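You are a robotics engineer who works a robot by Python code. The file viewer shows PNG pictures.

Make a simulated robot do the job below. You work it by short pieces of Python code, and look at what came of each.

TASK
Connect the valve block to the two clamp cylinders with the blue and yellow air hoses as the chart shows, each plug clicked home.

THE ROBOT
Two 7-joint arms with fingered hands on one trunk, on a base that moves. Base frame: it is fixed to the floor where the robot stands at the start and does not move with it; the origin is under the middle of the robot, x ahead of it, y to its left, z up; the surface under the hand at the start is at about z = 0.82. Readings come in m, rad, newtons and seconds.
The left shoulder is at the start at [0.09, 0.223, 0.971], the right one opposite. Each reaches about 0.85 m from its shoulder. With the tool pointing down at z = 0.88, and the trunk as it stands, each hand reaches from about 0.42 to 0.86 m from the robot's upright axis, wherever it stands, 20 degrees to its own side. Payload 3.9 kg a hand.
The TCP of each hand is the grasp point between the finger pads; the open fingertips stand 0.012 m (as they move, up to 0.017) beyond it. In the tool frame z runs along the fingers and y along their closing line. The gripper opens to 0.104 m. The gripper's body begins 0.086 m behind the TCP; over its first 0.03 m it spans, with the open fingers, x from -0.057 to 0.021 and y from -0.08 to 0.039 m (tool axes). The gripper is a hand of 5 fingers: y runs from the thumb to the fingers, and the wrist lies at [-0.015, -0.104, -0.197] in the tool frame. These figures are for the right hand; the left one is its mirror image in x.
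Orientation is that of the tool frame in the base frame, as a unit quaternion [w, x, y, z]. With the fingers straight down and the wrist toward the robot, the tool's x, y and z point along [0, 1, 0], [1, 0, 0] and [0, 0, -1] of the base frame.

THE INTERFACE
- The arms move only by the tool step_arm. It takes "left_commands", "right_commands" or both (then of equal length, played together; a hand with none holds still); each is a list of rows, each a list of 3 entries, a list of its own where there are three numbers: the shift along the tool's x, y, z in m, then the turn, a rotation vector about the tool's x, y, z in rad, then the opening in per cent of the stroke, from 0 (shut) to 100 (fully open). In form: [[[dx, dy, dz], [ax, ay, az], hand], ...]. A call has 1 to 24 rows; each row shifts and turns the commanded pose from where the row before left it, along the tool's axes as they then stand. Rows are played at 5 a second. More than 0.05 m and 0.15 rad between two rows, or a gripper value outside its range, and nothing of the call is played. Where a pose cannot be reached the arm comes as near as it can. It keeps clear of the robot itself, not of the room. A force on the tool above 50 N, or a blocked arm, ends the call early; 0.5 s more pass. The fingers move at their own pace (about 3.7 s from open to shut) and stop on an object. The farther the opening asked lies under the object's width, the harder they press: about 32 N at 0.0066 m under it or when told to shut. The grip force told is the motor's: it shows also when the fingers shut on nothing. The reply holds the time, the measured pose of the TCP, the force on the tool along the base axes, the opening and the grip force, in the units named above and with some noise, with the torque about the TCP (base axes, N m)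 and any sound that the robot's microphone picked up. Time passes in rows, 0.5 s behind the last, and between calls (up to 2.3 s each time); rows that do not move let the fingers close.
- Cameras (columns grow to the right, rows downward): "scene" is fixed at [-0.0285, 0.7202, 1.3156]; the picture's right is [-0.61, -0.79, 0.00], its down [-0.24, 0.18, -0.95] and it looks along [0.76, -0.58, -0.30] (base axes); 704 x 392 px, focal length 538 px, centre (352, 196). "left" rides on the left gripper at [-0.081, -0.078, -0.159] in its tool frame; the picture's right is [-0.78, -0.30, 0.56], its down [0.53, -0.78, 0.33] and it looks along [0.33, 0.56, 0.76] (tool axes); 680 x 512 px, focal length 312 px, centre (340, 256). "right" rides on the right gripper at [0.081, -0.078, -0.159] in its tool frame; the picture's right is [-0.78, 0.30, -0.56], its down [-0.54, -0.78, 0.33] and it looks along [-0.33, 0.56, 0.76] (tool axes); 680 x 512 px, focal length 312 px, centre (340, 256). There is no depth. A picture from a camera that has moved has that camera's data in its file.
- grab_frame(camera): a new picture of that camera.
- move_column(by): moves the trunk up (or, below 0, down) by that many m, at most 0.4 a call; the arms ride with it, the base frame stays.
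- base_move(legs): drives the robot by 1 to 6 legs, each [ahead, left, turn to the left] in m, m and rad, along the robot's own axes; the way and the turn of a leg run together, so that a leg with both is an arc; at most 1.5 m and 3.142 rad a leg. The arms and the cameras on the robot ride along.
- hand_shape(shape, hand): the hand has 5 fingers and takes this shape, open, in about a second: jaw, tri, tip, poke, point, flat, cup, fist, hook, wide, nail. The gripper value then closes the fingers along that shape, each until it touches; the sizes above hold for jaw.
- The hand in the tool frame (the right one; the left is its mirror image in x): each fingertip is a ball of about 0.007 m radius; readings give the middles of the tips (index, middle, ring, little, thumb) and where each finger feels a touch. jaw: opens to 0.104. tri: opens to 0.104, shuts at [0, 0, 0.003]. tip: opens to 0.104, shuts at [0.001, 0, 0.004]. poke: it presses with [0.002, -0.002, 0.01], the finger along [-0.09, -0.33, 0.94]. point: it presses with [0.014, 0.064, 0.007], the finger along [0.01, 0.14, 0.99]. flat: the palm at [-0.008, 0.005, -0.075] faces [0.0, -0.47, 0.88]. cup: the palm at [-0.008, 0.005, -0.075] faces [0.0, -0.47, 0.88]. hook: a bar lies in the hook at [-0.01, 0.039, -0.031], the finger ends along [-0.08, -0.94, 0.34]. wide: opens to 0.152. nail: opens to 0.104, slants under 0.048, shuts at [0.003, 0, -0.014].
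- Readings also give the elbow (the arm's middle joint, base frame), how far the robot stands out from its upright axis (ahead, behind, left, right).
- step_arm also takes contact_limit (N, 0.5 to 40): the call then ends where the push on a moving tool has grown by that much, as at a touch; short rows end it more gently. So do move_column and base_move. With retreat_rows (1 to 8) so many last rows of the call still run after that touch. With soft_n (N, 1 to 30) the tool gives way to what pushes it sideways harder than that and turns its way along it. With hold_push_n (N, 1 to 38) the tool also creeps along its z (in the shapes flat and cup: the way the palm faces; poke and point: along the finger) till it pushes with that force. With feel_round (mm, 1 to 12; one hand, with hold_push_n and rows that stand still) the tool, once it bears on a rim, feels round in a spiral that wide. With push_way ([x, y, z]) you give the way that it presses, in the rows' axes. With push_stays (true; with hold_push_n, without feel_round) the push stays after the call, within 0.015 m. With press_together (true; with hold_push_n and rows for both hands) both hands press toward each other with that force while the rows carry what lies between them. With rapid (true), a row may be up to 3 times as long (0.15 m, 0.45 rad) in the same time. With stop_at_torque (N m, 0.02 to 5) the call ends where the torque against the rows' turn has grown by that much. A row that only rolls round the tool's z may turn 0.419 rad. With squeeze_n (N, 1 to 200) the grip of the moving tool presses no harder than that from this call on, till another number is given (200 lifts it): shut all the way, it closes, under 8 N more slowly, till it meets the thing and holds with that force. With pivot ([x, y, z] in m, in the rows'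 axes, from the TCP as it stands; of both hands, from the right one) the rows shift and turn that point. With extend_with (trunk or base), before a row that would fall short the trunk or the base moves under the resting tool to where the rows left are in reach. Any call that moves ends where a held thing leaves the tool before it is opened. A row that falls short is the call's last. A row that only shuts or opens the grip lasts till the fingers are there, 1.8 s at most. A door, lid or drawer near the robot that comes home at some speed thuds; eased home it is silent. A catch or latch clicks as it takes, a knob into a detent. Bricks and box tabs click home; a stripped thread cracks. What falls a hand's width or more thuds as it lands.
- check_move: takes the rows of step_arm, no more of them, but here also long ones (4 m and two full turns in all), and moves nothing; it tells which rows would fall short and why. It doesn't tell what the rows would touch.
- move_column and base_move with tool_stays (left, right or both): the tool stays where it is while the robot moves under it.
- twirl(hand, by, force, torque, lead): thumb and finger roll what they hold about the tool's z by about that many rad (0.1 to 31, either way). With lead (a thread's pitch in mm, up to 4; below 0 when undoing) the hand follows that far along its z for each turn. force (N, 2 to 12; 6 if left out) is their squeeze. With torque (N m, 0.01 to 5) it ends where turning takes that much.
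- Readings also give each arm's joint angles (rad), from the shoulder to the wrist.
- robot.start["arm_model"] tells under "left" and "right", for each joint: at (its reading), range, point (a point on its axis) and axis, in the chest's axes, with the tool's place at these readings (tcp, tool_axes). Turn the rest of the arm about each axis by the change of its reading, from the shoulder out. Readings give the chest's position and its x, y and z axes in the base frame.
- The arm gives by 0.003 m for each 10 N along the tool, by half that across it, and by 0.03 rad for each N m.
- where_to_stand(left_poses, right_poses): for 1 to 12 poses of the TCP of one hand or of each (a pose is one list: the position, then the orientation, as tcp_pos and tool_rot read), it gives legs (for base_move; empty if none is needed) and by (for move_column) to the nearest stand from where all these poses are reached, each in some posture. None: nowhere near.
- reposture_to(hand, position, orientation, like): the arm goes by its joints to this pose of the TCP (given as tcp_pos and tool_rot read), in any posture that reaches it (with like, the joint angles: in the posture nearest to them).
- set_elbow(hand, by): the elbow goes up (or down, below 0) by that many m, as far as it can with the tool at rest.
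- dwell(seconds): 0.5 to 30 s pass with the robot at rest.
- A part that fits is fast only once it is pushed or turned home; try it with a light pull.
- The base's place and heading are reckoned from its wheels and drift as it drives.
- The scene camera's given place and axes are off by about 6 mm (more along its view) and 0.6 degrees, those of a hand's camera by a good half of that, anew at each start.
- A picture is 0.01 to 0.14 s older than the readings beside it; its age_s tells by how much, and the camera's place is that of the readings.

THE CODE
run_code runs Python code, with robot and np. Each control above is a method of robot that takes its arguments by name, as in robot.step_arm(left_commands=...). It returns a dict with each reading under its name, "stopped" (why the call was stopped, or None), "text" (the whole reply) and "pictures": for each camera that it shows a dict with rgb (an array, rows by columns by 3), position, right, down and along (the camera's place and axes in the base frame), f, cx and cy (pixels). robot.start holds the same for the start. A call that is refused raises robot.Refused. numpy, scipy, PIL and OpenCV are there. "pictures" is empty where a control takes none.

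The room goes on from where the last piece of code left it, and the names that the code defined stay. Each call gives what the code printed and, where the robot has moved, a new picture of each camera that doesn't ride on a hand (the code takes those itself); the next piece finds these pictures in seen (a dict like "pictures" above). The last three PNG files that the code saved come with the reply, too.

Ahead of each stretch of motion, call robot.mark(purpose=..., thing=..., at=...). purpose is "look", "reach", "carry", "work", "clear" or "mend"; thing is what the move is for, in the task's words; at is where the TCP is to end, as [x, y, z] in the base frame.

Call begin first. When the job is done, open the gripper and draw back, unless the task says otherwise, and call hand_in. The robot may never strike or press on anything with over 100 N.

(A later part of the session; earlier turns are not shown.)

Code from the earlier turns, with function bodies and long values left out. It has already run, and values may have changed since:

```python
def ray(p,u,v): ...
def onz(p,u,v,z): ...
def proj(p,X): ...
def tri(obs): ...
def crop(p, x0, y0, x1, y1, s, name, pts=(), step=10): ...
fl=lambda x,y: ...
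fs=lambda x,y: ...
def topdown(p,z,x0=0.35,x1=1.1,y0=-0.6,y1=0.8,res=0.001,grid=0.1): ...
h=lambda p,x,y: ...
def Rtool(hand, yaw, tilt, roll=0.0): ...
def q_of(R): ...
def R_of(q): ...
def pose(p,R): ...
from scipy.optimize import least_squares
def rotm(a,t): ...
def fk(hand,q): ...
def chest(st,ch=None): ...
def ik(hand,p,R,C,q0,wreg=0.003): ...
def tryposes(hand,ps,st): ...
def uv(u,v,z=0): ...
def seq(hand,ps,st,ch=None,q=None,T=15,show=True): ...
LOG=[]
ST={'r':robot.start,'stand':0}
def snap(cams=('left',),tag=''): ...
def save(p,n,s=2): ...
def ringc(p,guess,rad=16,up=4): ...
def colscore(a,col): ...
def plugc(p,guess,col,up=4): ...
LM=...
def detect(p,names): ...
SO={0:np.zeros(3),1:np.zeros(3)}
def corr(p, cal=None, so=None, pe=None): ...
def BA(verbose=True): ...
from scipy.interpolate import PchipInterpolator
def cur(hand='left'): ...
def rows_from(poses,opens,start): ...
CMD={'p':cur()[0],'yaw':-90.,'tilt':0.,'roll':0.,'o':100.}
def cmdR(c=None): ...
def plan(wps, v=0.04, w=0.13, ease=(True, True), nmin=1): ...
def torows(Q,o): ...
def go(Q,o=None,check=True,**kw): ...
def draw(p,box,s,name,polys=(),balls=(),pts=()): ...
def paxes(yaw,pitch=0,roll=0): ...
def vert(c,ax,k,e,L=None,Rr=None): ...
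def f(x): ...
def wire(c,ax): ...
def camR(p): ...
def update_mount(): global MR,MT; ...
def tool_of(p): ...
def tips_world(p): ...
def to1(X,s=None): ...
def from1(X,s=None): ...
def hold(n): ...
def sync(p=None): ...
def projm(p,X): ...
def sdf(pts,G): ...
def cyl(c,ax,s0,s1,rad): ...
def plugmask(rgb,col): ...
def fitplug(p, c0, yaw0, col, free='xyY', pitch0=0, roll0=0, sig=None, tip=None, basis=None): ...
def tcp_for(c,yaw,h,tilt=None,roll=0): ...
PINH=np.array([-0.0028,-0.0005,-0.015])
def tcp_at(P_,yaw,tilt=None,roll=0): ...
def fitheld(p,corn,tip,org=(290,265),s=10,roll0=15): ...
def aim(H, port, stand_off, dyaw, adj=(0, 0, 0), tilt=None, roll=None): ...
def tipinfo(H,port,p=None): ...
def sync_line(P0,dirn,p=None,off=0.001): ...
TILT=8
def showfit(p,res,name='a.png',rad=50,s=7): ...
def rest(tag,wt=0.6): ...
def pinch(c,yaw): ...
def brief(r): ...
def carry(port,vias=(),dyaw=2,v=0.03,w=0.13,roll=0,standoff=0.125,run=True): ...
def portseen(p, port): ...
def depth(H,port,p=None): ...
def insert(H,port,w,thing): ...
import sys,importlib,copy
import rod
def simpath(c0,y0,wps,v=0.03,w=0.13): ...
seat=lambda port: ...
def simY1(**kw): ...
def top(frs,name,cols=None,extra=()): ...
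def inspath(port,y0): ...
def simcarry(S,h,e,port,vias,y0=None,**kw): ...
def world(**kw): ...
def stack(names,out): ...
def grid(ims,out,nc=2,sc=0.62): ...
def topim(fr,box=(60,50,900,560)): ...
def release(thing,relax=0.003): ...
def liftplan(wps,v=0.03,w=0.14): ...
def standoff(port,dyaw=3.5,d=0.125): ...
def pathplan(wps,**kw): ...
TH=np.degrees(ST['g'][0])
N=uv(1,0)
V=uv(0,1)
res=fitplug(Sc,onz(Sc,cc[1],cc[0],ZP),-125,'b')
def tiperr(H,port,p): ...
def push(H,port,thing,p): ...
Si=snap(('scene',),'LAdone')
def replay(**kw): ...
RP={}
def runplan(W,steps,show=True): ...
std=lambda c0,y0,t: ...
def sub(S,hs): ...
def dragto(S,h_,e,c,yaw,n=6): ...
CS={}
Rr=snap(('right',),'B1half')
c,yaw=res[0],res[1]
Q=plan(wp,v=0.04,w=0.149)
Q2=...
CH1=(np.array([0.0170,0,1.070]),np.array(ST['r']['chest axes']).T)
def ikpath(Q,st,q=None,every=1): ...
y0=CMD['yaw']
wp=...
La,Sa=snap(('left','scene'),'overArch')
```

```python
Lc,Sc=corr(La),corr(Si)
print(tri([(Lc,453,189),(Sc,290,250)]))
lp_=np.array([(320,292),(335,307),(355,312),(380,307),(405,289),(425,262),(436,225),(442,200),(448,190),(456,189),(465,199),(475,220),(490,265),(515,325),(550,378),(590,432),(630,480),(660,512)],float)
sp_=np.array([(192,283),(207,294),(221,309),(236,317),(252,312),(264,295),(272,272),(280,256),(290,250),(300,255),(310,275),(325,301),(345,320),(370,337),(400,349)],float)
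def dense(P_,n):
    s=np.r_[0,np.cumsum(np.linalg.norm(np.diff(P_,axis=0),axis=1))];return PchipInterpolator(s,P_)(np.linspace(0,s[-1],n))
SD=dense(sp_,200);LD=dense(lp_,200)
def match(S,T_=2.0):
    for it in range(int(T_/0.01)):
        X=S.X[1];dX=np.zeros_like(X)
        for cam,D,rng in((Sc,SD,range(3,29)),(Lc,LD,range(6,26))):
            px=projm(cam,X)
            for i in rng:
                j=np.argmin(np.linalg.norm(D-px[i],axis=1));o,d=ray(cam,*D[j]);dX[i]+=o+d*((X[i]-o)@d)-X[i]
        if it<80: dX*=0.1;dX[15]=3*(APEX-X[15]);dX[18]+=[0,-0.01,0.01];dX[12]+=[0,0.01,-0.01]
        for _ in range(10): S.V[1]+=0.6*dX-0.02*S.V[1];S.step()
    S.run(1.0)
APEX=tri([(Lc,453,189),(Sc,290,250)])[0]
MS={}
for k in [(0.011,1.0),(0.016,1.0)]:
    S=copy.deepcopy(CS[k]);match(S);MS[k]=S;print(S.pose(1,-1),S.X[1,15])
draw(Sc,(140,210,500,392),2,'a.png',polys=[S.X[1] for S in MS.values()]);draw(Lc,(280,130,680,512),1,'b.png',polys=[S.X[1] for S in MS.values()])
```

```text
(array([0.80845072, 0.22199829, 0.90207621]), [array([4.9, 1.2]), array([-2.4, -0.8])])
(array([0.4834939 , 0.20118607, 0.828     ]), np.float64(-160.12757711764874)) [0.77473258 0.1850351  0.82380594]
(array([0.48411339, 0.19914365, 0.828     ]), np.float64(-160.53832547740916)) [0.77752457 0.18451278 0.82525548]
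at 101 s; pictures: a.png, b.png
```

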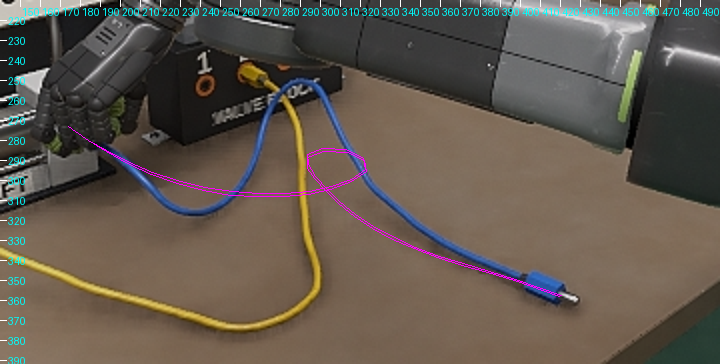

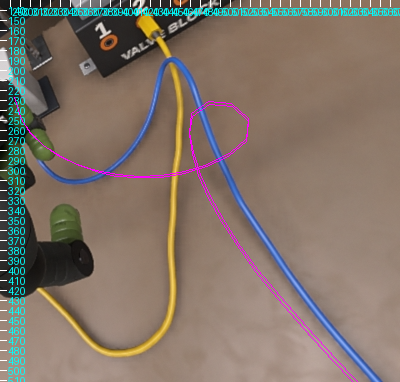

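```python
def match2(S):
    run=S.run;S.run=lambda T_:None;match(S);del S.run
INIT=[]
for k in [(0.011,1.0),(0.016,1.0)]:
    S=copy.deepcopy(CS[k]);match2(S);INIT.append(S);print(S.X[1,15].round(3),S.pose(1,-1))
INIT+=[CS[(0.016,1.0)],MS[(0.016,1.0)]]
def wristd(c0,y0,vias,port,sh):
    Q=simpath(c0,y0,[(np.array(c0)+[0,0,0.03],y0)]+list(vias)+[(LM[port]-N*0.122+[0,0,0.004],TH)])
    d=[np.linalg.norm(q[:3]+Rtool('left',q[3]+y0,8)@(np.array([0.015,-0.104,-0.197])-PINH)-sh) for q in Q];return min(d),max(d),np.linalg.norm(np.diff(Q[:,:3],axis=0),axis=1).sum()
cands=[[([0.58,0.15,0.92],-140),([0.69,0.15,0.92],-45)],
[([0.55,0.06,0.92],-145),([0.67,0.03,0.92],-45)],
[([0.53,0.0,0.92],-150),([0.66,-0.05,0.92],-50)],
[([0.58,0.16,1.03],-140),([0.68,0.16,1.05],-45)],
[([0.55,0.06,1.02],-145),([0.67,0.06,1.04],-45)],
[([0.56,0.30,0.95],-130),([0.68,0.27,0.97],-30)],
[([0.55,0.06,0.88],-145),([0.74,-0.02,0.89],-70)],
[([0.6,0.12,1.1],-160),([0.72,0.12,1.14],-70)]]
sh=np.array([0.255,0.223,1.064])
for vias in cands:
    o=[]
    for S0_ in INIT:
        S=copy.deepcopy(S0_);simcarry(S,1,-1,'3',vias);o.append((S.X[1,:,0].min().round(2).item(),S.X[1,3:-3,2].max().round(2).item()))
    print(vias,np.round(wristd(c,yaw,vias,'3',sh),3),o)
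```

```text
[0.788 0.18  0.827] (array([0.4775682 , 0.20024556, 0.828     ]), np.float64(-171.54440902557548))
[0.786 0.178 0.828] (array([0.48024725, 0.19889541, 0.828     ]), np.float64(-170.14340874282658))
[([0.58, 0.15, 0.92], -140), ([0.69, 0.15, 0.92], -45)] [0.258 0.523 0.361] [(0.73, 0.87), (0.72, 0.87), (0.73, 0.88), (0.72, 0.87)]
[([0.55, 0.06, 0.92], -145), ([0.67, 0.03, 0.92], -45)] [0.255 0.523 0.497] [(0.72, 0.87), (0.71, 0.87), (0.72, 0.88), (0.71, 0.87)]
[([0.53, 0.0, 0.92], -150), ([0.66, -0.05, 0.92], -50)] [0.249 0.523 0.633] [(0.72, 0.87), (0.71, 0.87), (0.73, 0.88), (0.71, 0.87)]
[([0.58, 0.16, 1.03], -140), ([0.68, 0.16, 1.05], -45)] [0.258 0.523 0.527] [(0.71, 0.87), (0.71, 0.87), (0.71, 0.88), (0.71, 0.87)]
[([0.55, 0.06, 1.02], -145), ([0.67, 0.06, 1.04], -45)] [0.256 0.523 0.593] [(0.72, 0.87), (0.71, 0.87), (0.71, 0.88), (0.71, 0.87)]
[([0.56, 0.3, 0.95], -130), ([0.68, 0.27, 0.97], -30)] [0.258 0.523 0.485] [(0.71, 0.87), (0.71, 0.87), (0.71, 0.88), (0.71, 0.87)]
[([0.55, 0.06, 0.88], -145), ([0.74, -0.02, 0.89], -70)] [0.255 0.523 0.58 ] [(0.73, 0.87), (0.72, 0.87), (0.73, 0.88), (0.72, 0.87)]
[([0.6, 0.12, 1.1], -160), ([0.72, 0.12, 1.14], -70)] [0.258 0.523 0.706] [(0.72, 0.87), (0.71, 0.87), (0.71, 0.88), (0.71, 0.87)]
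at 101 s; pictures: none, as the robot has not moved
```

```python
def pdist(px,D):
    j=np.clip(np.argmin(np.linalg.norm(px[:,None]-D,axis=2),1),1,len(D)-2);t=D[j+1]-D[j-1];t/=np.linalg.norm(t,axis=1,keepdims=True);e=px-D[j];return e[:,0]*t[:,1]-e[:,1]*t[:,0]
S=CS[(0.016,1.0)];l_=S.l[1,:,0];a_=paxes(yaw)[0]
ends=(S.X[1,:2].copy(),np.array([c-a_*0.02,c+a_*0.02]))
g0=np.array([ends[0][1]]+[onz(Sc,*p_,z_) for p_,z_ in zip(sp_,[.875,.865,.85,.84,.845,.86,.88,.895,.9,.885,.86,.84,.83,.825,.827])]+[ends[1][0]])
X0=dense(g0,29)[1:-1];k0=np.linalg.norm(S.k0[1],axis=1)
def f(x):
    X=np.vstack([ends[0],x.reshape(-1,3),ends[1]]);D=np.diff(X,axis=0);L=np.linalg.norm(D,axis=1);t=D/L[:,None];k=np.diff(t,axis=0)
    return np.r_[(L-l_)/0.0003,pdist(projm(Sc,X[3:28]),SD),pdist(projm(Lc,X[7:26]),LD)*0.7,(np.diff(k,axis=0)*8).ravel(),(np.linalg.norm(k,axis=1)-k0)*5,np.minimum(X[:,2]-0.823,0)*2000]
s=least_squares(f,X0.ravel(),x_scale=0.001,max_nfev=60);XR=np.vstack([ends[0],s.x.reshape(-1,3),ends[1]]);print(s.cost,XR[4:28:2].round(3))
INIT=[]
for k in [(0.011,1.0),(0.016,1.0)]:
    S=copy.deepcopy(CS[k]);Xa=S.X[1].copy()
    for i in range(2500):
        t=min(1,i/1500);S.step();S.X[1]=Xa+(XR-Xa)*t;S.X[1,:,2]=Xa[:,2]+(XR-Xa)[:,2]*min(1,3*t);S.V[1]=0
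    INIT.append(S);S2=copy.deepcopy(S);S2.run(1.0);print(S2.X[1,15].round(3),S2.pose(1,-1),'plug up-axis',rod.qr(S.Q[1,-1],np.array([0,0,1.])).round(2))
for vias in cands:
    o=[]
    for S0_ in INIT:
        S=copy.deepcopy(S0_);simcarry(S,1,-1,'3',vias);o.append((S.X[1,:,0].min().round(2).item(),S.X[1,3:-3,2].max().round(2).item()))
    print(vias,o)
```

```text
182.8012384839124 [[0.779 0.404 0.872]
 [0.755 0.38  0.838]
 [0.757 0.336 0.825]
 [0.758 0.3   0.856]
 [0.756 0.279 0.899]
 [0.778 0.247 0.923]
 [0.789 0.216 0.895]
 [0.751 0.22  0.871]
 [0.704 0.23  0.868]
 [0.66  0.231 0.851]
 [0.617 0.223 0.831]
 [0.571 0.214 0.823]]
[0.771 0.192 0.823] (array([0.49722402, 0.23215508, 0.828     ]), np.float64(-156.4222446175032)) plug up-axis [-0.11  0.42 -0.9 ]
[0.775 0.194 0.823] (array([0.50149874, 0.22579025, 0.828     ]), np.float64(-153.9732029786815)) plug up-axis [-0.13  0.5  -0.86]
[([0.58, 0.15, 0.92], -140), ([0.69, 0.15, 0.92], -45)] [(0.75, 0.88), (0.75, 0.88)]
[([0.55, 0.06, 0.92], -145), ([0.67, 0.03, 0.92], -45)] [(0.75, 0.88), (0.74, 0.88)]
[([0.53, 0.0, 0.92], -150), ([0.66, -0.05, 0.92], -50)] [(0.73, 0.88), (0.72, 0.88)]
[([0.58, 0.16, 1.03], -140), ([0.68, 0.16, 1.05], -45)] [(0.73, 0.88), (0.71, 0.89)]
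[([0.55, 0.06, 1.02], -145), ([0.67, 0.06, 1.04], -45)] [(0.73, 0.88), (0.71, 0.89)]
[([0.56, 0.3, 0.95], -130), ([0.68, 0.27, 0.97], -30)] [(0.73, 0.88), (0.7, 0.9)]
[([0.55, 0.06, 0.88], -145), ([0.74, -0.02, 0.89], -70)] [(0.75, 0.88), (0.75, 0.88)]
[([0.6, 0.12, 1.1], -160), ([0.72, 0.12, 1.14], -70)] [(0.73, 0.88), (0.71, 0.89)]
at 101 s; pictures: none, as the robot has not moved
```

```python
r=go(plan([(tcp_for(c,-155,0.075)-paxes(-155)[0]*0.02,-155,TILT,0)],v=0.04,w=0.149),28)
La,Sa=snap(('left','scene'),'overB1l')
res=fitplug(corr(La),c,yaw,'b');print(res)
showfit(La,res)
```

```text
t 104.0 tcp [0.5046, 0.2064, 0.8789] m-c [ 1.9  0.8 -1.4] [0.1 0.4 0.2] F [1.2, 0.3, -0.1] w 0.0302 grip 0.1 idx [-0.0017, 0.0219, -0.0141] th [-0.0025, -0.0225, -0.0143] q [1.988, 1.494, -1.815, 2.423, 1.888, -0.972, -0.243] el [0.3003, 0.5483, 1.0759] chest [0.2159, 0.0005, 1.0706]
(array([0.4831541 , 0.19578731, 0.828     ]), np.float64(-167.28482367980305), np.float64(0.0), np.float64(0.0), 0.058795251863924355, np.float64(0.18760184028084587))
at 104 s; pictures: scene, a.png
```

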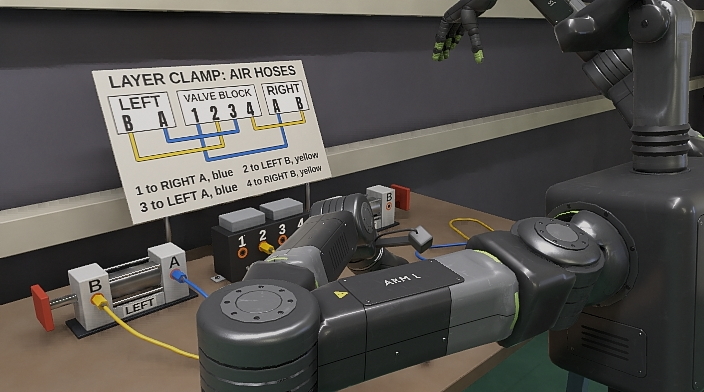

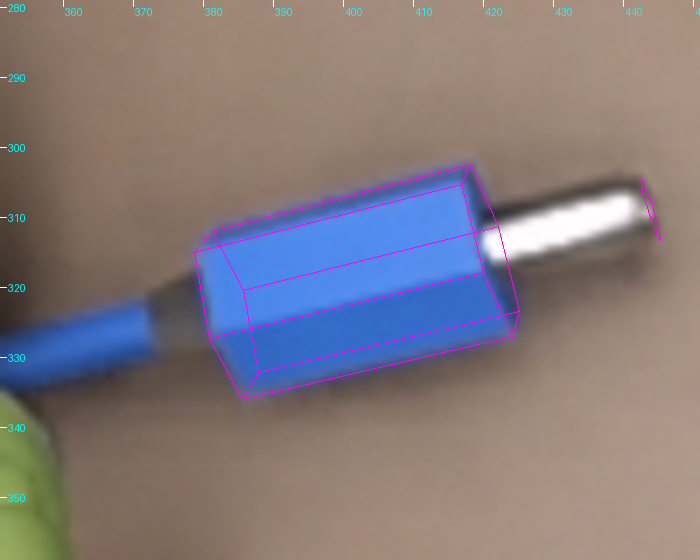

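```python
La=rest('overB1l',0.8)
res=fitplug(corr(La),res[0],res[1],'b');print(res[:2])
c,yaw=res[:2]
Ln=pinch(c,yaw)
Q=liftplan([([0.58,0.15,0.92],-140),([0.69,0.13,0.92],-50),standoff('3')],w=0.149);print(len(Q))
print(robot.check_move(left_commands=torows(Q[1::2],0))['text'])
sB=uv(0.125,-0.285);STB=(sB[0],sB[1],-30);C=chest(STB,CH1);shB=C[0]+C[1]@[0.0371,0.223,0];print('shoulder',shB,shB@N,shB@V)
q=ikpath(Q,(0.2013,0,0),every=100)
def row(p_,y_): return np.r_[tcp_at(p_,y_),y_,8,0]
q=ikpath([row(*standoff('3')),row(LM['3']-N*0.012,9),row([0.7,-0.1,0.93],-50),row(LM['B2f'],-116),row([0.7,-0.1,0.93],-50),row(*standoff('1')),row(LM['1']-N*0.012,9),row([0.7,0,0.93],-100),row([0.54,-0.25,0.83],-200),row([0.6,-0.15,0.93],-120),row(*standoff('4')),row(LM['4']-N*0.012,9),row(*standoff('RB')),row(LM['RB']-N*0.012,9),row(*standoff('RA')),row(LM['RA']-N*0.012,9)],STB,q)
```

```text
cam-cmd mm [ 1.6  1.2 -2.3]
(array([0.48315191, 0.19578438, 0.828     ]), np.float64(-167.30728189163932))
t 105.7 tcp [0.4872, 0.1966, 0.8167] m-c [-0.2 -0.1  1.9] [-0.3  0.3  0.1] F [-0.4, -0.2, -0.3] w 0.0302 grip 0.1 idx [-0.0017, 0.0219, -0.0141] th [-0.0025, -0.0225, -0.0143] q [1.812, 1.426, -1.901, 2.391, 1.845, -0.86, -0.518] el [0.323, 0.5433, 1.0639] chest [0.216, 0.0005, 1.0706]
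t 106.9 tcp [0.4866, 0.1964, 0.8127] m-c [-0.8 -0.3 -2.1] [-0.4  0.   0.2] F [0.2, 0.9, 2.5] w 0.0303 grip 0.0 idx [-0.0017, 0.0219, -0.0141] th [-0.0025, -0.0225, -0.0143] q [1.801, 1.424, -1.904, 2.389, 1.836, -0.852, -0.52] el [0.3236, 0.5439, 1.0623] chest [0.2159, 0.0004, 1.0706]
    left_touch: [-, [0.007, 0.0047, -0.0243], -, -, [0.0016, -0.0248, -0.0077]]
t 108.9 tcp [0.4864, 0.1965, 0.8125] m-c [-1.  -0.2 -2.3] [-0.4  0.2  0.1] F [0.5, 1.2, 3.0] w 0.0124 grip 4.7 idx [-0.0031, 0.0126, -0.0145] th [-0.0036, -0.0152, -0.0148] q [1.801, 1.424, -1.904, 2.389, 1.834, -0.852, -0.52] el [0.3236, 0.5439, 1.0623] chest [0.2159, 0.0005, 1.0706]
    left_touch: [[-0.0027, 0.0085, -0.0145], -, -, -, [-0.0019, -0.0103, -0.0133]]
28
every row is in reach
left fingertips at the last pose, as now bent (base frame): [[0.778, 0.179, 0.881], [0.764, 0.159, 0.918], [0.748, 0.153, 0.924], [0.736, 0.151, 0.928], [0.783, 0.151, 0.882]]
shoulder [ 0.31057014 -0.10537384  1.06407469] 0.2987692507187817 -0.13525677037749717
[   0.49    0.2     0.81 -167.31] err 0.000 [ 1.8   1.42 -1.9   2.39  1.83 -0.86 -0.52] [0.32 0.54 1.06]
[0.78 0.17 0.87 9.12] err 0.000 [ 1.85  0.28 -1.79  1.3   1.35 -1.97  2.71] [0.57 0.3  1.1 ]
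[0.78 0.17 0.87 9.12] err 0.000 [ 1.87  1.62 -1.72  1.58  0.95 -1.84  2.17] [0.48 0.18 1.06]
[0.89 0.18 0.86 9.  ] err 0.000 [ 1.8   1.26 -1.73  0.92  0.99 -1.63  1.95] [0.57 0.1  1.07]
[  0.7   -0.1    0.91 -50.  ] err 0.000 [ 1.93  1.5  -1.61  2.33  1.04 -1.84  1.97] [0.51 0.16 1.07]
[   0.65   -0.41    0.81 -116.  ] err 0.000 [ 1.67  0.8  -1.71  2.1   0.8  -1.24  1.59] [ 0.63 -0.04  1.05]
[  0.7   -0.1    0.91 -50.  ] err 0.000 [ 1.86  1.5  -1.54  2.33  1.04 -1.85  1.97] [0.51 0.16 1.07]
[0.77 0.26 0.87 9.12] err 0.000 [ 1.79  1.74 -1.63  1.41  0.91 -1.68  1.94] [0.44 0.19 1.06]
[0.88 0.28 0.86 9.  ] err 0.000 [ 1.73  1.3  -1.63  0.65  0.95 -1.46  1.7 ] [0.56 0.11 1.06]
[   0.7     0.      0.91 -100.  ] err 0.000 [ 1.93  2.02 -1.54  2.13  1.42 -1.17  0.52] [0.36 0.22 1.04]
[   0.54   -0.25    0.81 -200.  ] err 0.000 [ 1.59  1.36 -1.63  2.22  1.93 -0.97 -0.66] [0.54 0.12 1.05]
[   0.6    -0.15    0.91 -120.  ] err 0.009 [ 1.77  1.86 -1.4   2.48  1.47 -1.13  0.72] [0.41 0.21 1.06]
[0.78 0.12 0.87 9.12] err 0.000 [ 1.66  1.54 -1.52  1.63  1.   -1.91  2.29] [0.5  0.16 1.06]
[0.9  0.13 0.86 9.  ] err 0.000 [ 1.69  1.21 -1.54  0.98  0.92 -1.73  2.02] [0.58 0.09 1.06]
[ 0.81 -0.17  0.87  9.12] err 0.000 [ 1.93  0.82 -1.92  1.4   1.4  -1.98  2.8 ] [ 0.63 -0.03  1.11]
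[ 0.93 -0.16  0.86  9.  ] err 0.000 [ 1.83  0.54 -1.96  0.64  1.33 -1.8   2.33] [ 0.64 -0.12  1.09]
[ 0.8  -0.03  0.87  9.12] err 0.000 [ 2.    1.2  -1.95  1.62  1.24 -1.96  2.63] [0.57 0.09 1.09]
[ 0.91 -0.02  0.86  9.  ] err 0.000 [ 1.9   0.93 -1.95  0.97  1.22 -1.76  2.29] [0.62 0.01 1.09]
at 109 s; pictures: scene, a.png
```

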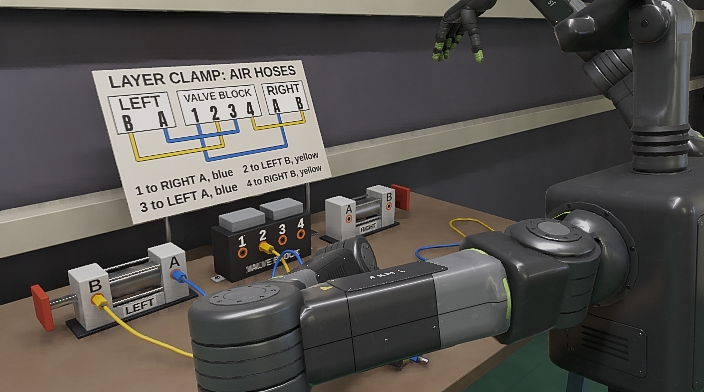

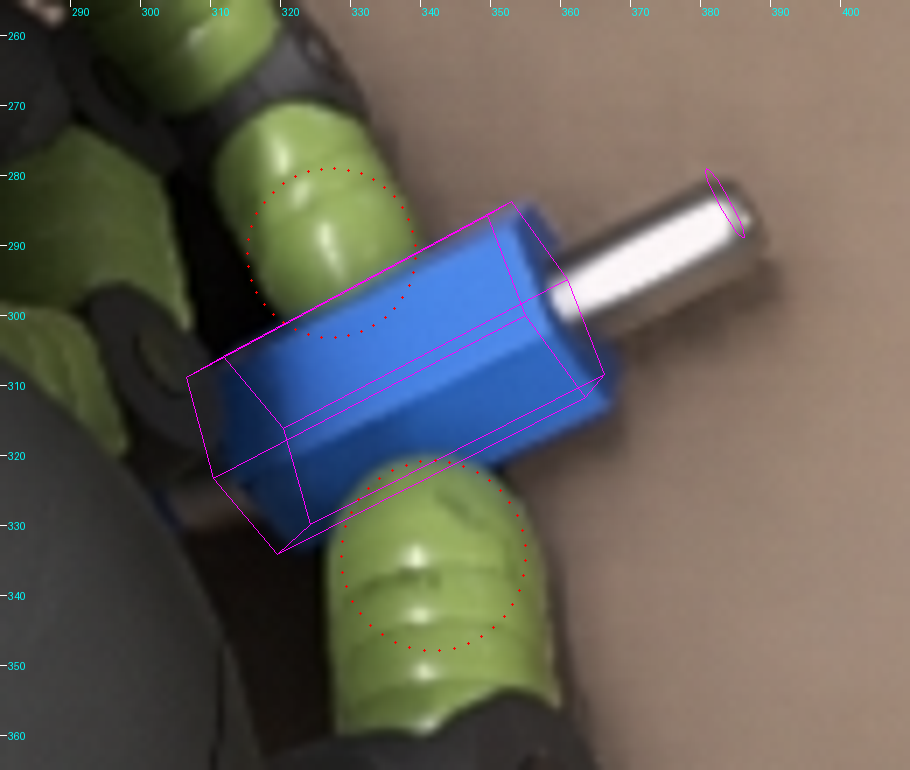

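```python
robot.mark(purpose='carry',thing='blue hose plug to valve port 3',at=[float(v) for v in tcp_at(LM['3']-N*0.04,TH)])
Q=liftplan([([0.58,0.15,0.92],-140),([0.73,0.145,0.92],-22)],w=0.149);print(len(Q))
r=go(Q,0,squeeze_n=15);assert not r['stopped']
Lm,Sm=snap(('left','scene'),'mid3')
sB=uv(0.136,-0.297);th=np.radians(-26);x0_,y0_,h0_=r['robot x, y, heading'];D=rotm([0,0,1],-h0_)[:2,:2]@(sB[:2]-[x0_,y0_])
M_=np.array([[np.sin(th),-(1-np.cos(th))],[1-np.cos(th),np.sin(th)]])/th;leg=np.linalg.solve(M_,D);print(sB,leg)
r=robot.base_move(legs=[[float(leg[0]),float(leg[1]),float(th)]],tool_stays='left');ST['r']=r;ST['stand']=2;SO[2]=np.zeros(3)
brief(r);print(r['robot x, y, heading'],r['right_tcp_pos'])
Lm2,Rm2,Sm2=snap(('left','right','scene'),'standB');save(Lm,'a.png',1);save(Lm2,'b.png',1)
```

```text
24
t 114.9 tcp [0.73, 0.1475, 0.9033] m-c [ 0.4  1.8 -1.5] [-0.   0.4  0.3] F [-0.1, 0.1, 0.4] w 0.0101 grip 15.1 idx [-0.0016, 0.0119, -0.0137] th [-0.0031, -0.0142, -0.015] q [2.07, 0.436, -1.89, 1.791, 1.358, -1.787, 2.513] el [0.5444, 0.3427, 1.1609] chest [0.2202, -0.0008, 1.068]
    left_touch: [[-0.0033, 0.0085, -0.0144], -, -, -, [-0.003, -0.0097, -0.014]]
[ 0.16440816 -0.28226753  0.        ] [ 0.02814201 -0.2860444 ]
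t 121.3 tcp [0.7266, 0.1454, 0.9031] m-c [-3.  -0.3 -1.7] [-0.2  0.3  0.5] F [-0.2, -0.4, -0.4] w 0.0098 grip 14.5 idx [-0.0016, 0.0119, -0.0137] th [-0.0019, -0.0145, -0.0149] q [2.337, 1.869, -1.929, 1.967, 0.826, -1.806, 1.63] el [0.3976, 0.2052, 1.0129] chest [0.1783, -0.292, 1.0707]
    left_touch: [[-0.0028, 0.0079, -0.0154], -, -, -, [-0.0018, -0.0095, -0.0137]]
[0.1662, -0.29, -0.447] [0.5906, -0.6983, 1.2571]
at 122 s; pictures: scene, a.png, b.png
```

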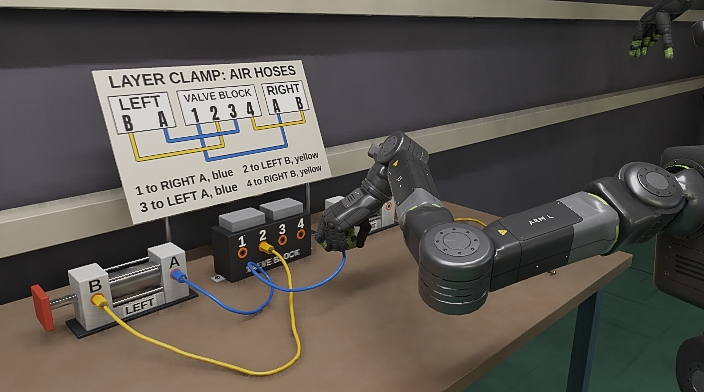

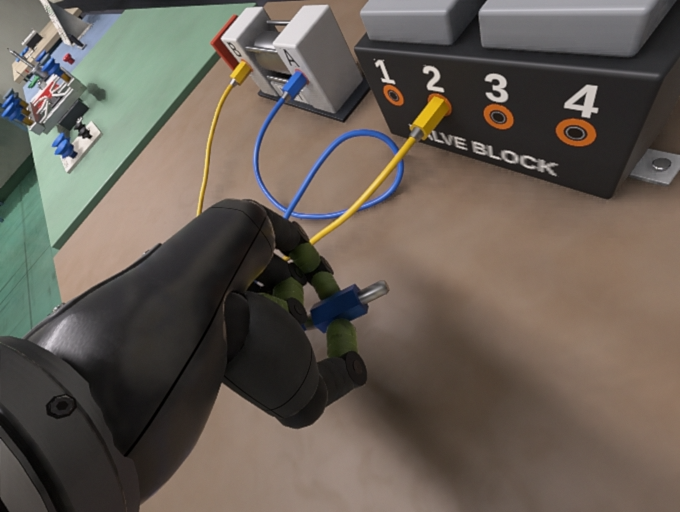

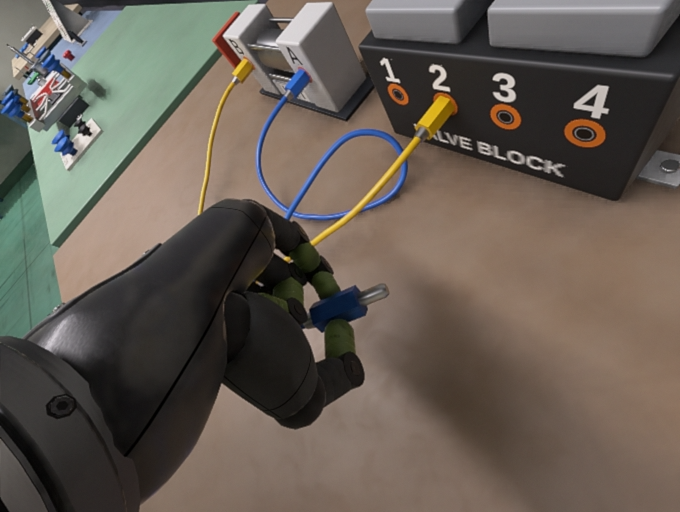

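```python
Lm2=rest('standB',0.8);CMD['yaw']+=0.3
detect(corr(Lm),['1','3','4']);detect(corr(Lm2),['1','3','4']);detect(corr(Rm2),['RA','RB'])
update_mount();BA(False)
r=go(pathplan([standoff('3',dyaw=4.5)],v=0.03,w=0.149),0)
Lp,Sp=snap(('left','scene'),'pre3');save(Lp,'a.png',1)
draw(corr(Lp),(290,265,400,345),10,'b.png')
```

```text
cam-cmd mm [-1.7 -0.1 -1.6]
65 left {'1': [-1.0, -1.4], '3': [-1.3, -2.0], '4': [-1.4, -2.5]}
70 left {'1': [3.6, 0.6], '3': [6.1, 1.6], '4': [8.4, 2.4]}
68 right {}
left [ 1.1  0.4  5.2  6.1 -3.6 -0.6] [0.8 0.8 1.1 2.  2.1 2.4]
right [-1.7  0.6  5.3 -3.3 -5.1  1.7] [2.  1.8 1.5 3.1 3.  2.7]
scene [  6.7  -1.3 -11.9   2.8   6.1   1.1] [3.9 3.5 2.3 3.3 3.7 2.5]
stands {1: array([0., 0., 0.]), 0: array([ 1. , -0.4,  1.6]), 2: array([1.2, 2.7, 4. ])} yaw 5.63 [0.9179 0.8793 0.8283] [3.4 0.8 1.2 0.8]
rms 0.21 {}
pose err max [0.0004 0.0007 0.0004 0.0009 0.0016 0.001 ]
t 124.2 tcp [0.7785, 0.1597, 0.8686] m-c [-0.7 -0.7  0.5] [0.1 0.2 0.2] F [-0.4, -0.7, -0.4] w 0.0098 grip 15.3 idx [-0.0016, 0.0119, -0.0137] th [-0.0028, -0.0143, -0.0156] q [2.22, 1.541, -2.094, 1.587, 0.986, -1.841, 2.208] el [0.4792, 0.1718, 1.0685] chest [0.1784, -0.2927, 1.0702]
    left_touch: [[-0.0029, 0.0079, -0.0149], -, -, -, [-0.0033, -0.0088, -0.0134]]
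at 125 s; pictures: scene, a.png, b.png
```

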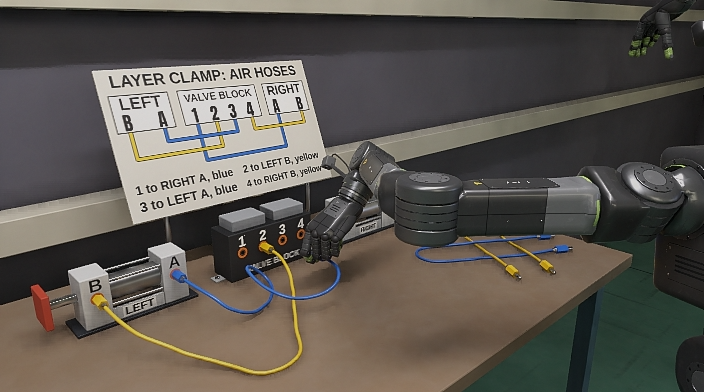

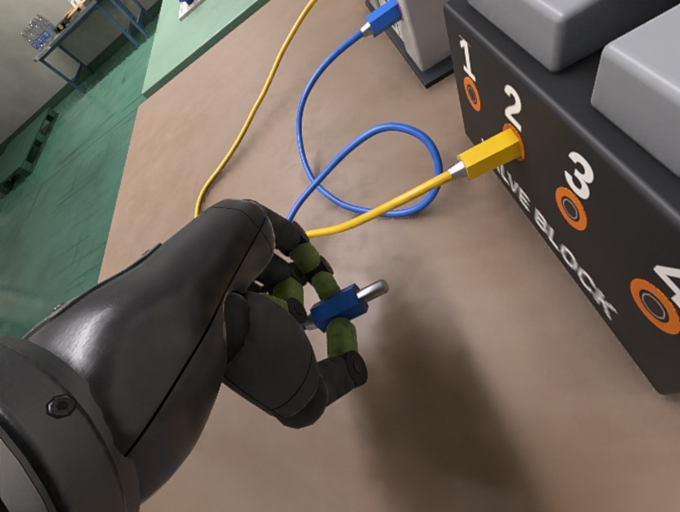

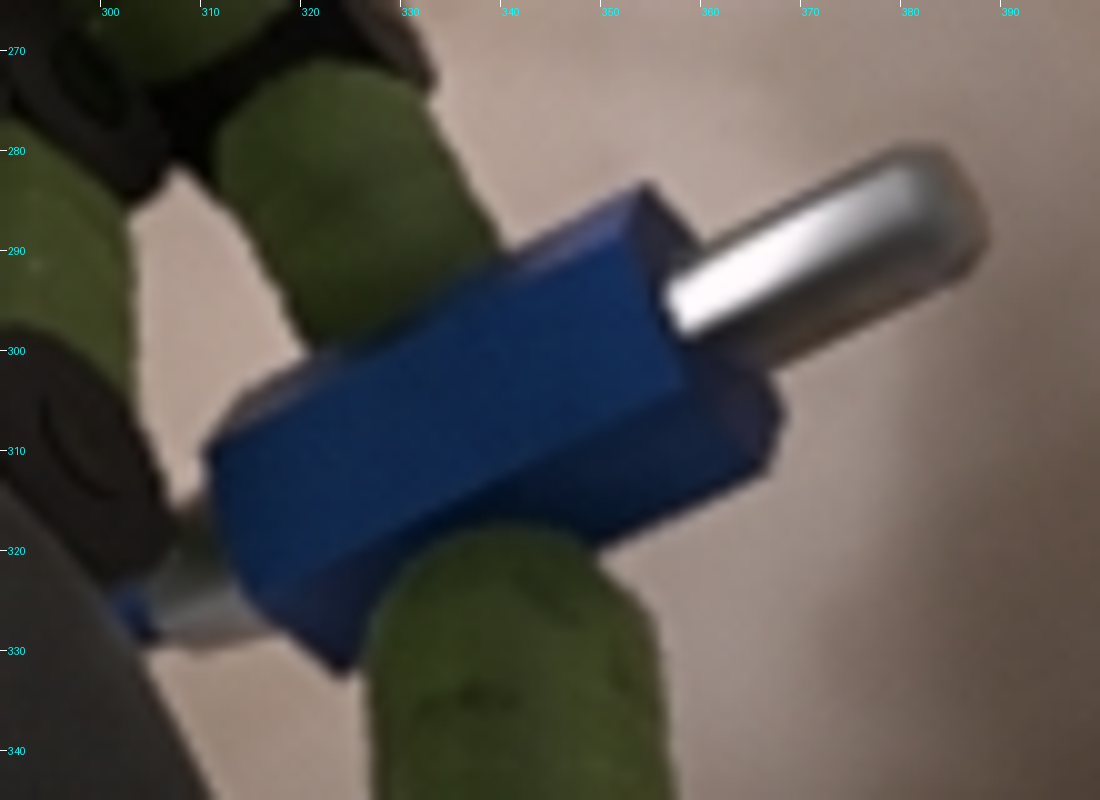

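```python
Lp=rest('pre3');update_mount();detect(corr(Lp),['1','3']);BA(False)
TH=np.degrees(ST['g'][0]);N=uv(1,0);V=uv(0,1)
H=fitheld(Lp,[(0,1,646,180),(1,1,626,235),(2,1,682,383),(3,1,768,473),(4,1,787,405),(0,-1,238,393),(1,-1,200,452),(2,-1,250,605),(3,-1,342,680)],(955,186))
portseen(Lp,'3')
d=LM['3']-H['tip'];print('tip->port u,v,z',d@N,d@V,d[2],LM['3'])
```

```text
cam-cmd mm [-0.  -0.6 -0.2]
73 left {'1': [0.4, -1.3], '3': [1.3, -1.7]}
left [ 1.   0.4  5.3  6.  -3.5 -0.7] [0.8 0.8 1.1 2.  2.  2.4]
right [-1.7  0.5  5.4 -3.2 -5.1  1.6] [2.  1.8 1.5 3.1 3.  2.7]
scene [  6.7  -1.2 -11.8   2.8   6.    1.1] [3.9 3.5 2.3 3.3 3.7 2.5]
stands {1: array([0., 0., 0.]), 0: array([ 1. , -0.4,  1.6]), 2: array([0.6, 3.4, 2.8])} yaw 5.65 [0.918  0.8793 0.8283] [3.4 0.8 1.2 0.8]
rms 0.21 {}
pose err max [0.0004 0.0007 0.0004 0.0009 0.0016 0.001 ]
centre(tool mm), dyaw, pitch, roll [ -6.3  -0.4 -13.   -2.1   2.9  11.9] sd [0.5 0.5 1.  0.6 1.  1.1] tip tool [-36.   -1.5 -10.4] res 2.9
seen-fit mm [0.3 0.2 0.2]
tip->port u,v,z 0.09199018111175238 -0.0010422482540595644 -0.0038108449364410157 [0.90491424 0.17733751 0.879287  ]
at 127 s; pictures: none, as the robot has not moved
```

```python
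GOAL=np.array([-0.0002,-0.0003])
def push(H,port,thing,p,gain=0.8):
    Rs=rotm([0,0,1],-SO[ST['stand']][2]);Ns=Rs@N;Vs=Rs@V;ori=(CMD['yaw'],CMD['tilt'],CMD['roll'])
    e=tiperr(H,port,p);print('tip err',(e*1e3).round(1))
    P0=CMD['p']-Ns*e[0]+gain*(Vs*(GOAL[0]-e[1])+np.array([0,0,GOAL[1]-e[2]]));ST['P0']=P0   # tip at the face
    robot.mark(purpose='work',thing=thing,at=[float(v) for v in P0+Ns*0.015])
    ds=[-0.003,-0.0012,0.0006,0.0025,0.0045,0.006] if e[0]<-0.003 else [-0.002,-0.0015,0.0005,0.0025,0.0045,0.006]
    r=go(np.array([np.r_[P0+Ns*d,ori] for d in ds]),0,contact_limit=8)
    p=snap(('left',),'ins'+port);tipinfo(H,port,p)
    if r['stopped']: sync_line(P0,Ns,p,0.0)
    if depth(H,port,p)<0.0038: print('STOPPED AT THE FACE');return False
    r=go(plan([(P0+Ns*0.0235,)+ori],v=0.002,ease=(False,False)),0,contact_limit=24,squeeze_n=22)
    p=snap(('left',),'home'+port);tipinfo(H,port,p)
    if r['stopped']: sync_line(P0,Ns,p,0.0)
    if 'snap' not in r['text'] and 'click' not in r['text']: print('NO SNAP');return False
    r=go(plan([(P0+Ns*0.0103,)+ori],v=0.0045,ease=(False,False)),0)
    p=snap(('left',),'pull'+port);tipinfo(H,port,p)
    return True
def approach(H,port,dyaw,tilt):
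    w=aim(H,port,0.005,dyaw,adj=(0,GOAL[0],GOAL[1]),tilt=tilt)
    Ns=rotm([0,0,1],-SO[ST['stand']][2])@N
    Q=plan([(w[0]-Ns*0.03,)+w[1:],w],v=0.025)
    t=robot.check_move(left_commands=torows(np.vstack([Q,np.r_[w[0]+Ns*0.029,w[1:]]]),0))['text']
    assert 'fall short' not in t,t
    r=go(Q,0);return snap(('left',),'near'+port)
p=approach(H,'3',-1.8,6.5)
if np.linalg.norm(ST['r']['left_force'])<2.5:
    ok=push(H,'3','blue hose plug into valve port 3',p);print(ok)
draw(corr(p),(290,265,400,345),6,'b.png')
```

```text
t 131.1 tcp [0.865, 0.1668, 0.8639] m-c [-0.3 -1.8 -0.8] [-0.3  0.3  0.2] F [0.2, 0.2, 0.0] w 0.01 grip 15.0 idx [-0.0016, 0.0119, -0.0137] th [-0.0016, -0.0141, -0.0162] q [2.077, 1.258, -2.112, 1.115, 1.129, -1.614, 2.03] el [0.5426, 0.1188, 1.0964] chest [0.1789, -0.2928, 1.0702]
    left_touch: [[-0.0027, 0.0077, -0.0159], -, -, -, [-0.0027, -0.0094, -0.0141]]
tip err [-5.4 -2.3 -0.7]
t 132.6 tcp [0.875, 0.1715, 0.8648] m-c [-1.6  0.1 -0.2] [-0.3  0.2  0.3] F [-2.4, 1.1, -0.5] w 0.0101 grip 15.2 idx [-0.0016, 0.0119, -0.0137] th [-0.0016, -0.0141, -0.0162] q [2.053, 1.223, -2.105, 1.038, 1.147, -1.588, 1.998] el [0.5516, 0.112, 1.0988] chest [0.1785, -0.2928, 1.0702]
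    left_touch: [[-0.0035, 0.0073, -0.0149], -, -, -, [-0.0027, -0.0092, -0.0142]]
TIP rel. port (in, left, up) mm [ 4.8  2.5 -0.2] force [-2.3  1.3 -0.5]
t 134.7 tcp [0.8866, 0.1734, 0.8646] m-c [-7.4  0.4 -0.4] [-0.2  0.2  0.5] F [-19.0, -2.8, -0.8] w 0.0087 grip 21.9 idx [-0.0025, 0.0111, -0.0127] th [0.0014, -0.0129, -0.0162] q [2.002, 1.166, -2.093, 0.929, 1.176, -1.557, 1.962] el [0.5663, 0.0948, 1.097] chest [0.1768, -0.2928, 1.0699]
    left_touch: [[-0.0032, 0.0074, -0.0139], -, -, -, [0.0011, -0.0082, -0.0147]]
TIP rel. port (in, left, up) mm [16.1  2.5 -0.8] force [-19.2  -0.9  -0.8]
NO SNAP
False
at 135 s; pictures: scene, b.png
```

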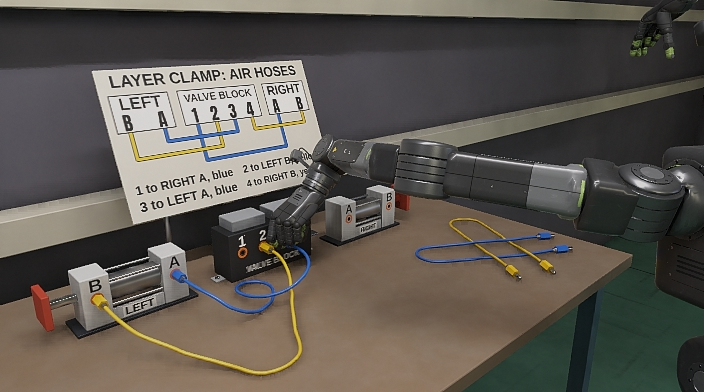

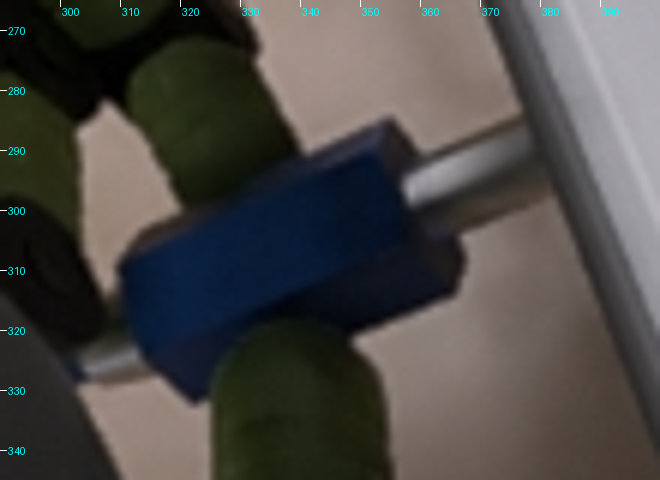

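```python
Ns=rotm([0,0,1],-SO[2][2])@N;ori=(CMD['yaw'],CMD['tilt'],CMD['roll'])
draw(corr(LOG[-1]),(280,270,380,360),5,'a.png')
r=go(plan([(CMD['p']+Ns*0.003,)+ori],v=0.0015,ease=(False,False)),0,contact_limit=10,squeeze_n=25)
p=snap(('left',),'home3');tipinfo(H,'3',p)
draw(corr(p),(280,270,380,360),5,'b.png')
if 'snap' in r['text']:
    r=go(plan([(ST['P0']+Ns*0.0108,)+ori],v=0.0045,ease=(False,False)),0)
    p=snap(('left',),'pull3');tipinfo(H,'3',p)
```

```text
t 135.6 tcp [0.8873, 0.1729, 0.8646] m-c [-9.7 -0.4 -0.4] [-0.1  0.1  0.6] F [-22.6, -3.6, -1.6] w 0.0089 grip 24.9 idx [-0.0025, 0.0111, -0.0127] th [0.0021, -0.0122, -0.0164] q [1.993, 1.157, -2.091, 0.911, 1.182, -1.552, 1.957] el [0.5677, 0.093, 1.0973] chest [0.1754, -0.2931, 1.0702]
    left_touch: [[-0.0036, 0.0082, -0.0147], -, -, -, [0.0019, -0.0076, -0.0144]]
TIP rel. port (in, left, up) mm [17.4  2.  -0.7] force [-22.8  -1.4  -1.6]
at 136 s; pictures: scene, a.png, b.png
```

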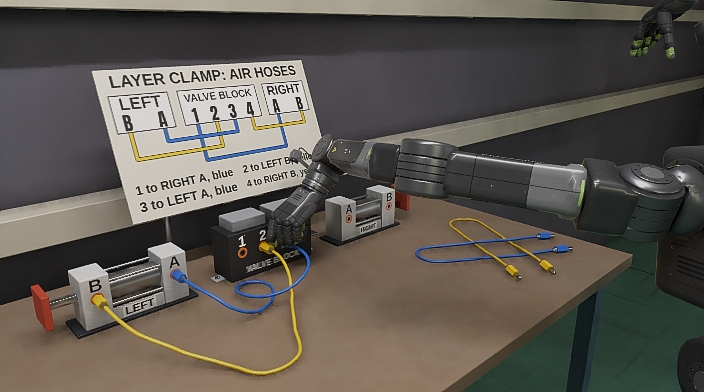

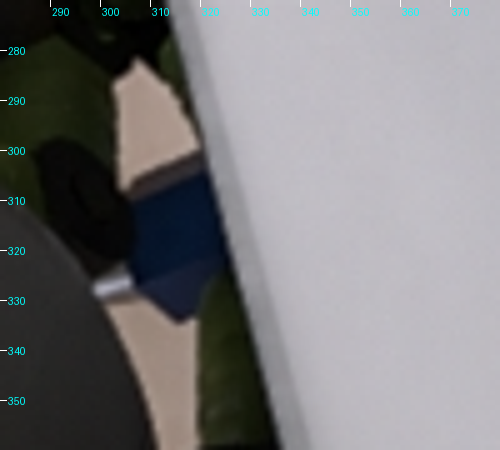

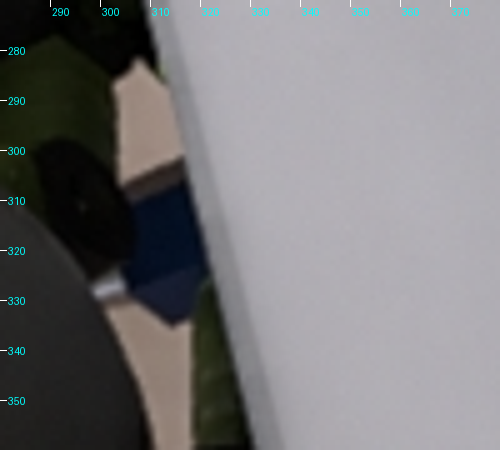

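```python
def moments(r):
    F=np.array(r['left_force']);T_=np.array(r['left_ft_torque']);R=R_of(r['left_tool_rot'])
    M=T_-np.cross(R@np.array([-0.026,0,-0.012]),F);return np.round([F@N,F@V,F[2]],1),np.round([M@N,M@V,M[2]],3)
for p_ in LOG:
    if p_['cam']=='left' and p_['tag'][:3] in('ins','hom','pul'): print(p_['tag'],moments(p_['r']))
# depth from the rear corner of the hex, seen in the picture, at the port's height
for tag,px,port in [('home3',(315,335),'3'),('pullLB',(320.8,333.7),'LB')]:
    p_=[x for x in LOG if x['tag']==tag and x['cam']=='left'][-1];X=onz(corr(p_),*px,LM[port][2]-0.002)-LM[port];print(tag,X@N+0.0438,X@V)
p_=[x for x in LOG if x['tag']=='insLB' and x['cam']=='left'][-1];X=onz(corr(p_),312.7,335.3,LM['LB'][2]-0.002)-LM['LB'];print('homeLB',X@N+0.0438,X@V)
Si=snap(('scene',),'home3');crop(Si,230,190,340,280,8,'a.png');save(p,'b.png',1)
```

```text
insLB (array([1.7, 0.2, 0.9]), array([-0.008,  0.   , -0.074]))
insLB (array([-14.3,  -1. ,   1.2]), array([ 0.031, -0.022,  0.077]))
pullLB (array([13. ,  4.1, -0.6]), array([-0.022,  0.027, -0.133]))
ins2 (array([-4.1,  0.9,  0.3]), array([-0.023,  0.012, -0.019]))
home2 (array([-17.4,   2.1,   1.5]), array([ 0.004,  0.038, -0.039]))
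pull2 (array([ 8.2, -0.2,  0.3]), array([-0.001,  0.014, -0.043]))
insLA (array([-2.9,  0.4,  1.2]), array([-0.011,  0.014,  0.017]))
insLA (array([-4.6,  1.7,  0. ]), array([-0.011,  0.012, -0.034]))
insLA (array([-4.1, -0.6,  1.4]), array([-0.024,  0.057,  0.011]))
homeLA (array([-18. ,   1.2,  -0.1]), array([-0.046, -0.069,  0.012]))
pullLA (array([ 3.8,  2.7, -1.6]), array([-0.023, -0.049, -0.053]))
pullLA (array([9.8, 1.8, 0.1]), array([-0.008, -0.002, -0.046]))
ins3 (array([-2.3,  1.3, -0.5]), array([-0.003, -0.006, -0.045]))
home3 (array([-19.2,  -0.9,  -0.8]), array([ 0.018, -0.03 ,  0.044]))
home3 (array([-22.8,  -1.4,  -1.6]), array([ 0.009, -0.035,  0.09 ]))
home3 0.012707290680813586 -0.006902725886541641
pullLB 0.016081370815529784 -0.011792953402642713
homeLB 0.014870056375636813 -0.008251547833632574
at 136 s; pictures: a.png, b.png
```

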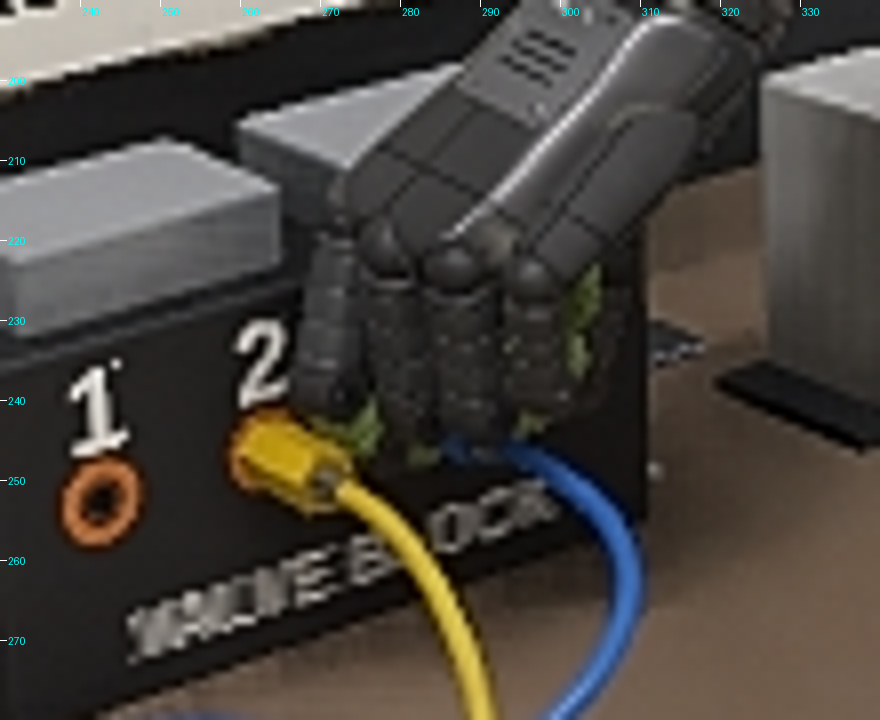

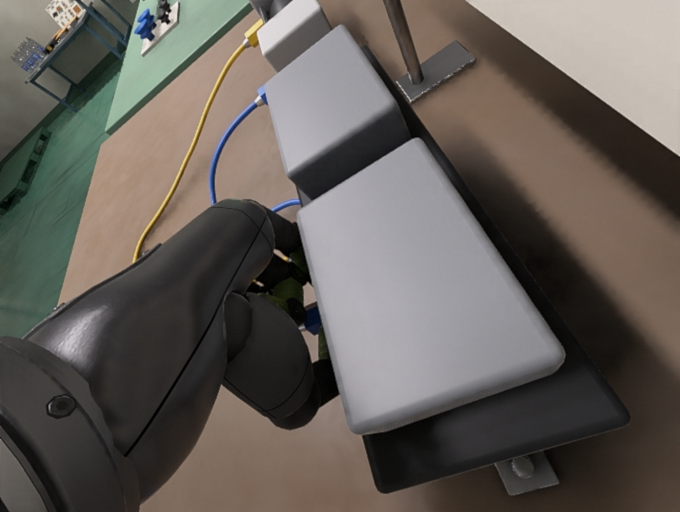

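```python
Vs=rotm([0,0,1],-SO[2][2])@V
r=go(plan([(CMD['p']-Vs*0.003,)+ori],v=0.001,ease=(False,False)),0,contact_limit=10);ST['P0']=ST['P0']-Vs*0.002
p=snap(('left',),'home3');tipinfo(H,'3',p);print(moments(r))
draw(corr(p),(280,270,380,360),5,'b.png')
if 'snap' in r['text']:
    r=go(plan([(ST['P0']+Ns*0.0108,)+ori],v=0.0045,ease=(False,False)),0)
    p=snap(('left',),'pull3');tipinfo(H,'3',p)
```

```text
t 136.7 tcp [0.8905, 0.172, 0.8638] m-c [-6.7  1.7 -1.2] [-0.2  0.1  0.5] F [-12.6, 0.8, -1.0] w 0.0088 grip 25.0 idx [-0.0025, 0.0111, -0.0127] th [0.0007, -0.0132, -0.016] q [1.993, 1.152, -2.089, 0.906, 1.18, -1.55, 1.955] el [0.5671, 0.0897, 1.0962] chest [0.1779, -0.2919, 1.0712]
    left_touch: [[-0.0033, 0.0083, -0.0135], -, -, -, [0.0008, -0.0083, -0.0159]]
    heard: snap
TIP rel. port (in, left, up) mm [20.7  0.8 -1.3] force [-12.5   2.   -1. ]
(array([-12.5,   2. ,  -1. ]), array([ 0.011, -0.039,  0.028]))
t 137.7 tcp [0.8865, 0.1685, 0.8633] m-c [ 5.  -1.3 -1.7] [-0.3 -0.1 -0.1] F [12.6, 5.8, 0.2] w 0.0085 grip 25.0 idx [-0.0043, 0.011, -0.014] th [-0.0034, -0.0128, -0.0156] q [2.025, 1.197, -2.082, 0.993, 1.15, -1.576, 1.981] el [0.5575, 0.1014, 1.0978] chest [0.1817, -0.2903, 1.0715]
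    left_touch: [[-0.0045, 0.0078, -0.015], -, -, -, [-0.0027, -0.0081, -0.0145]]
TIP rel. port (in, left, up) mm [15.8 -2.  -1.2] force [13.1  4.5  0.2]
at 138 s; pictures: scene, b.png
```

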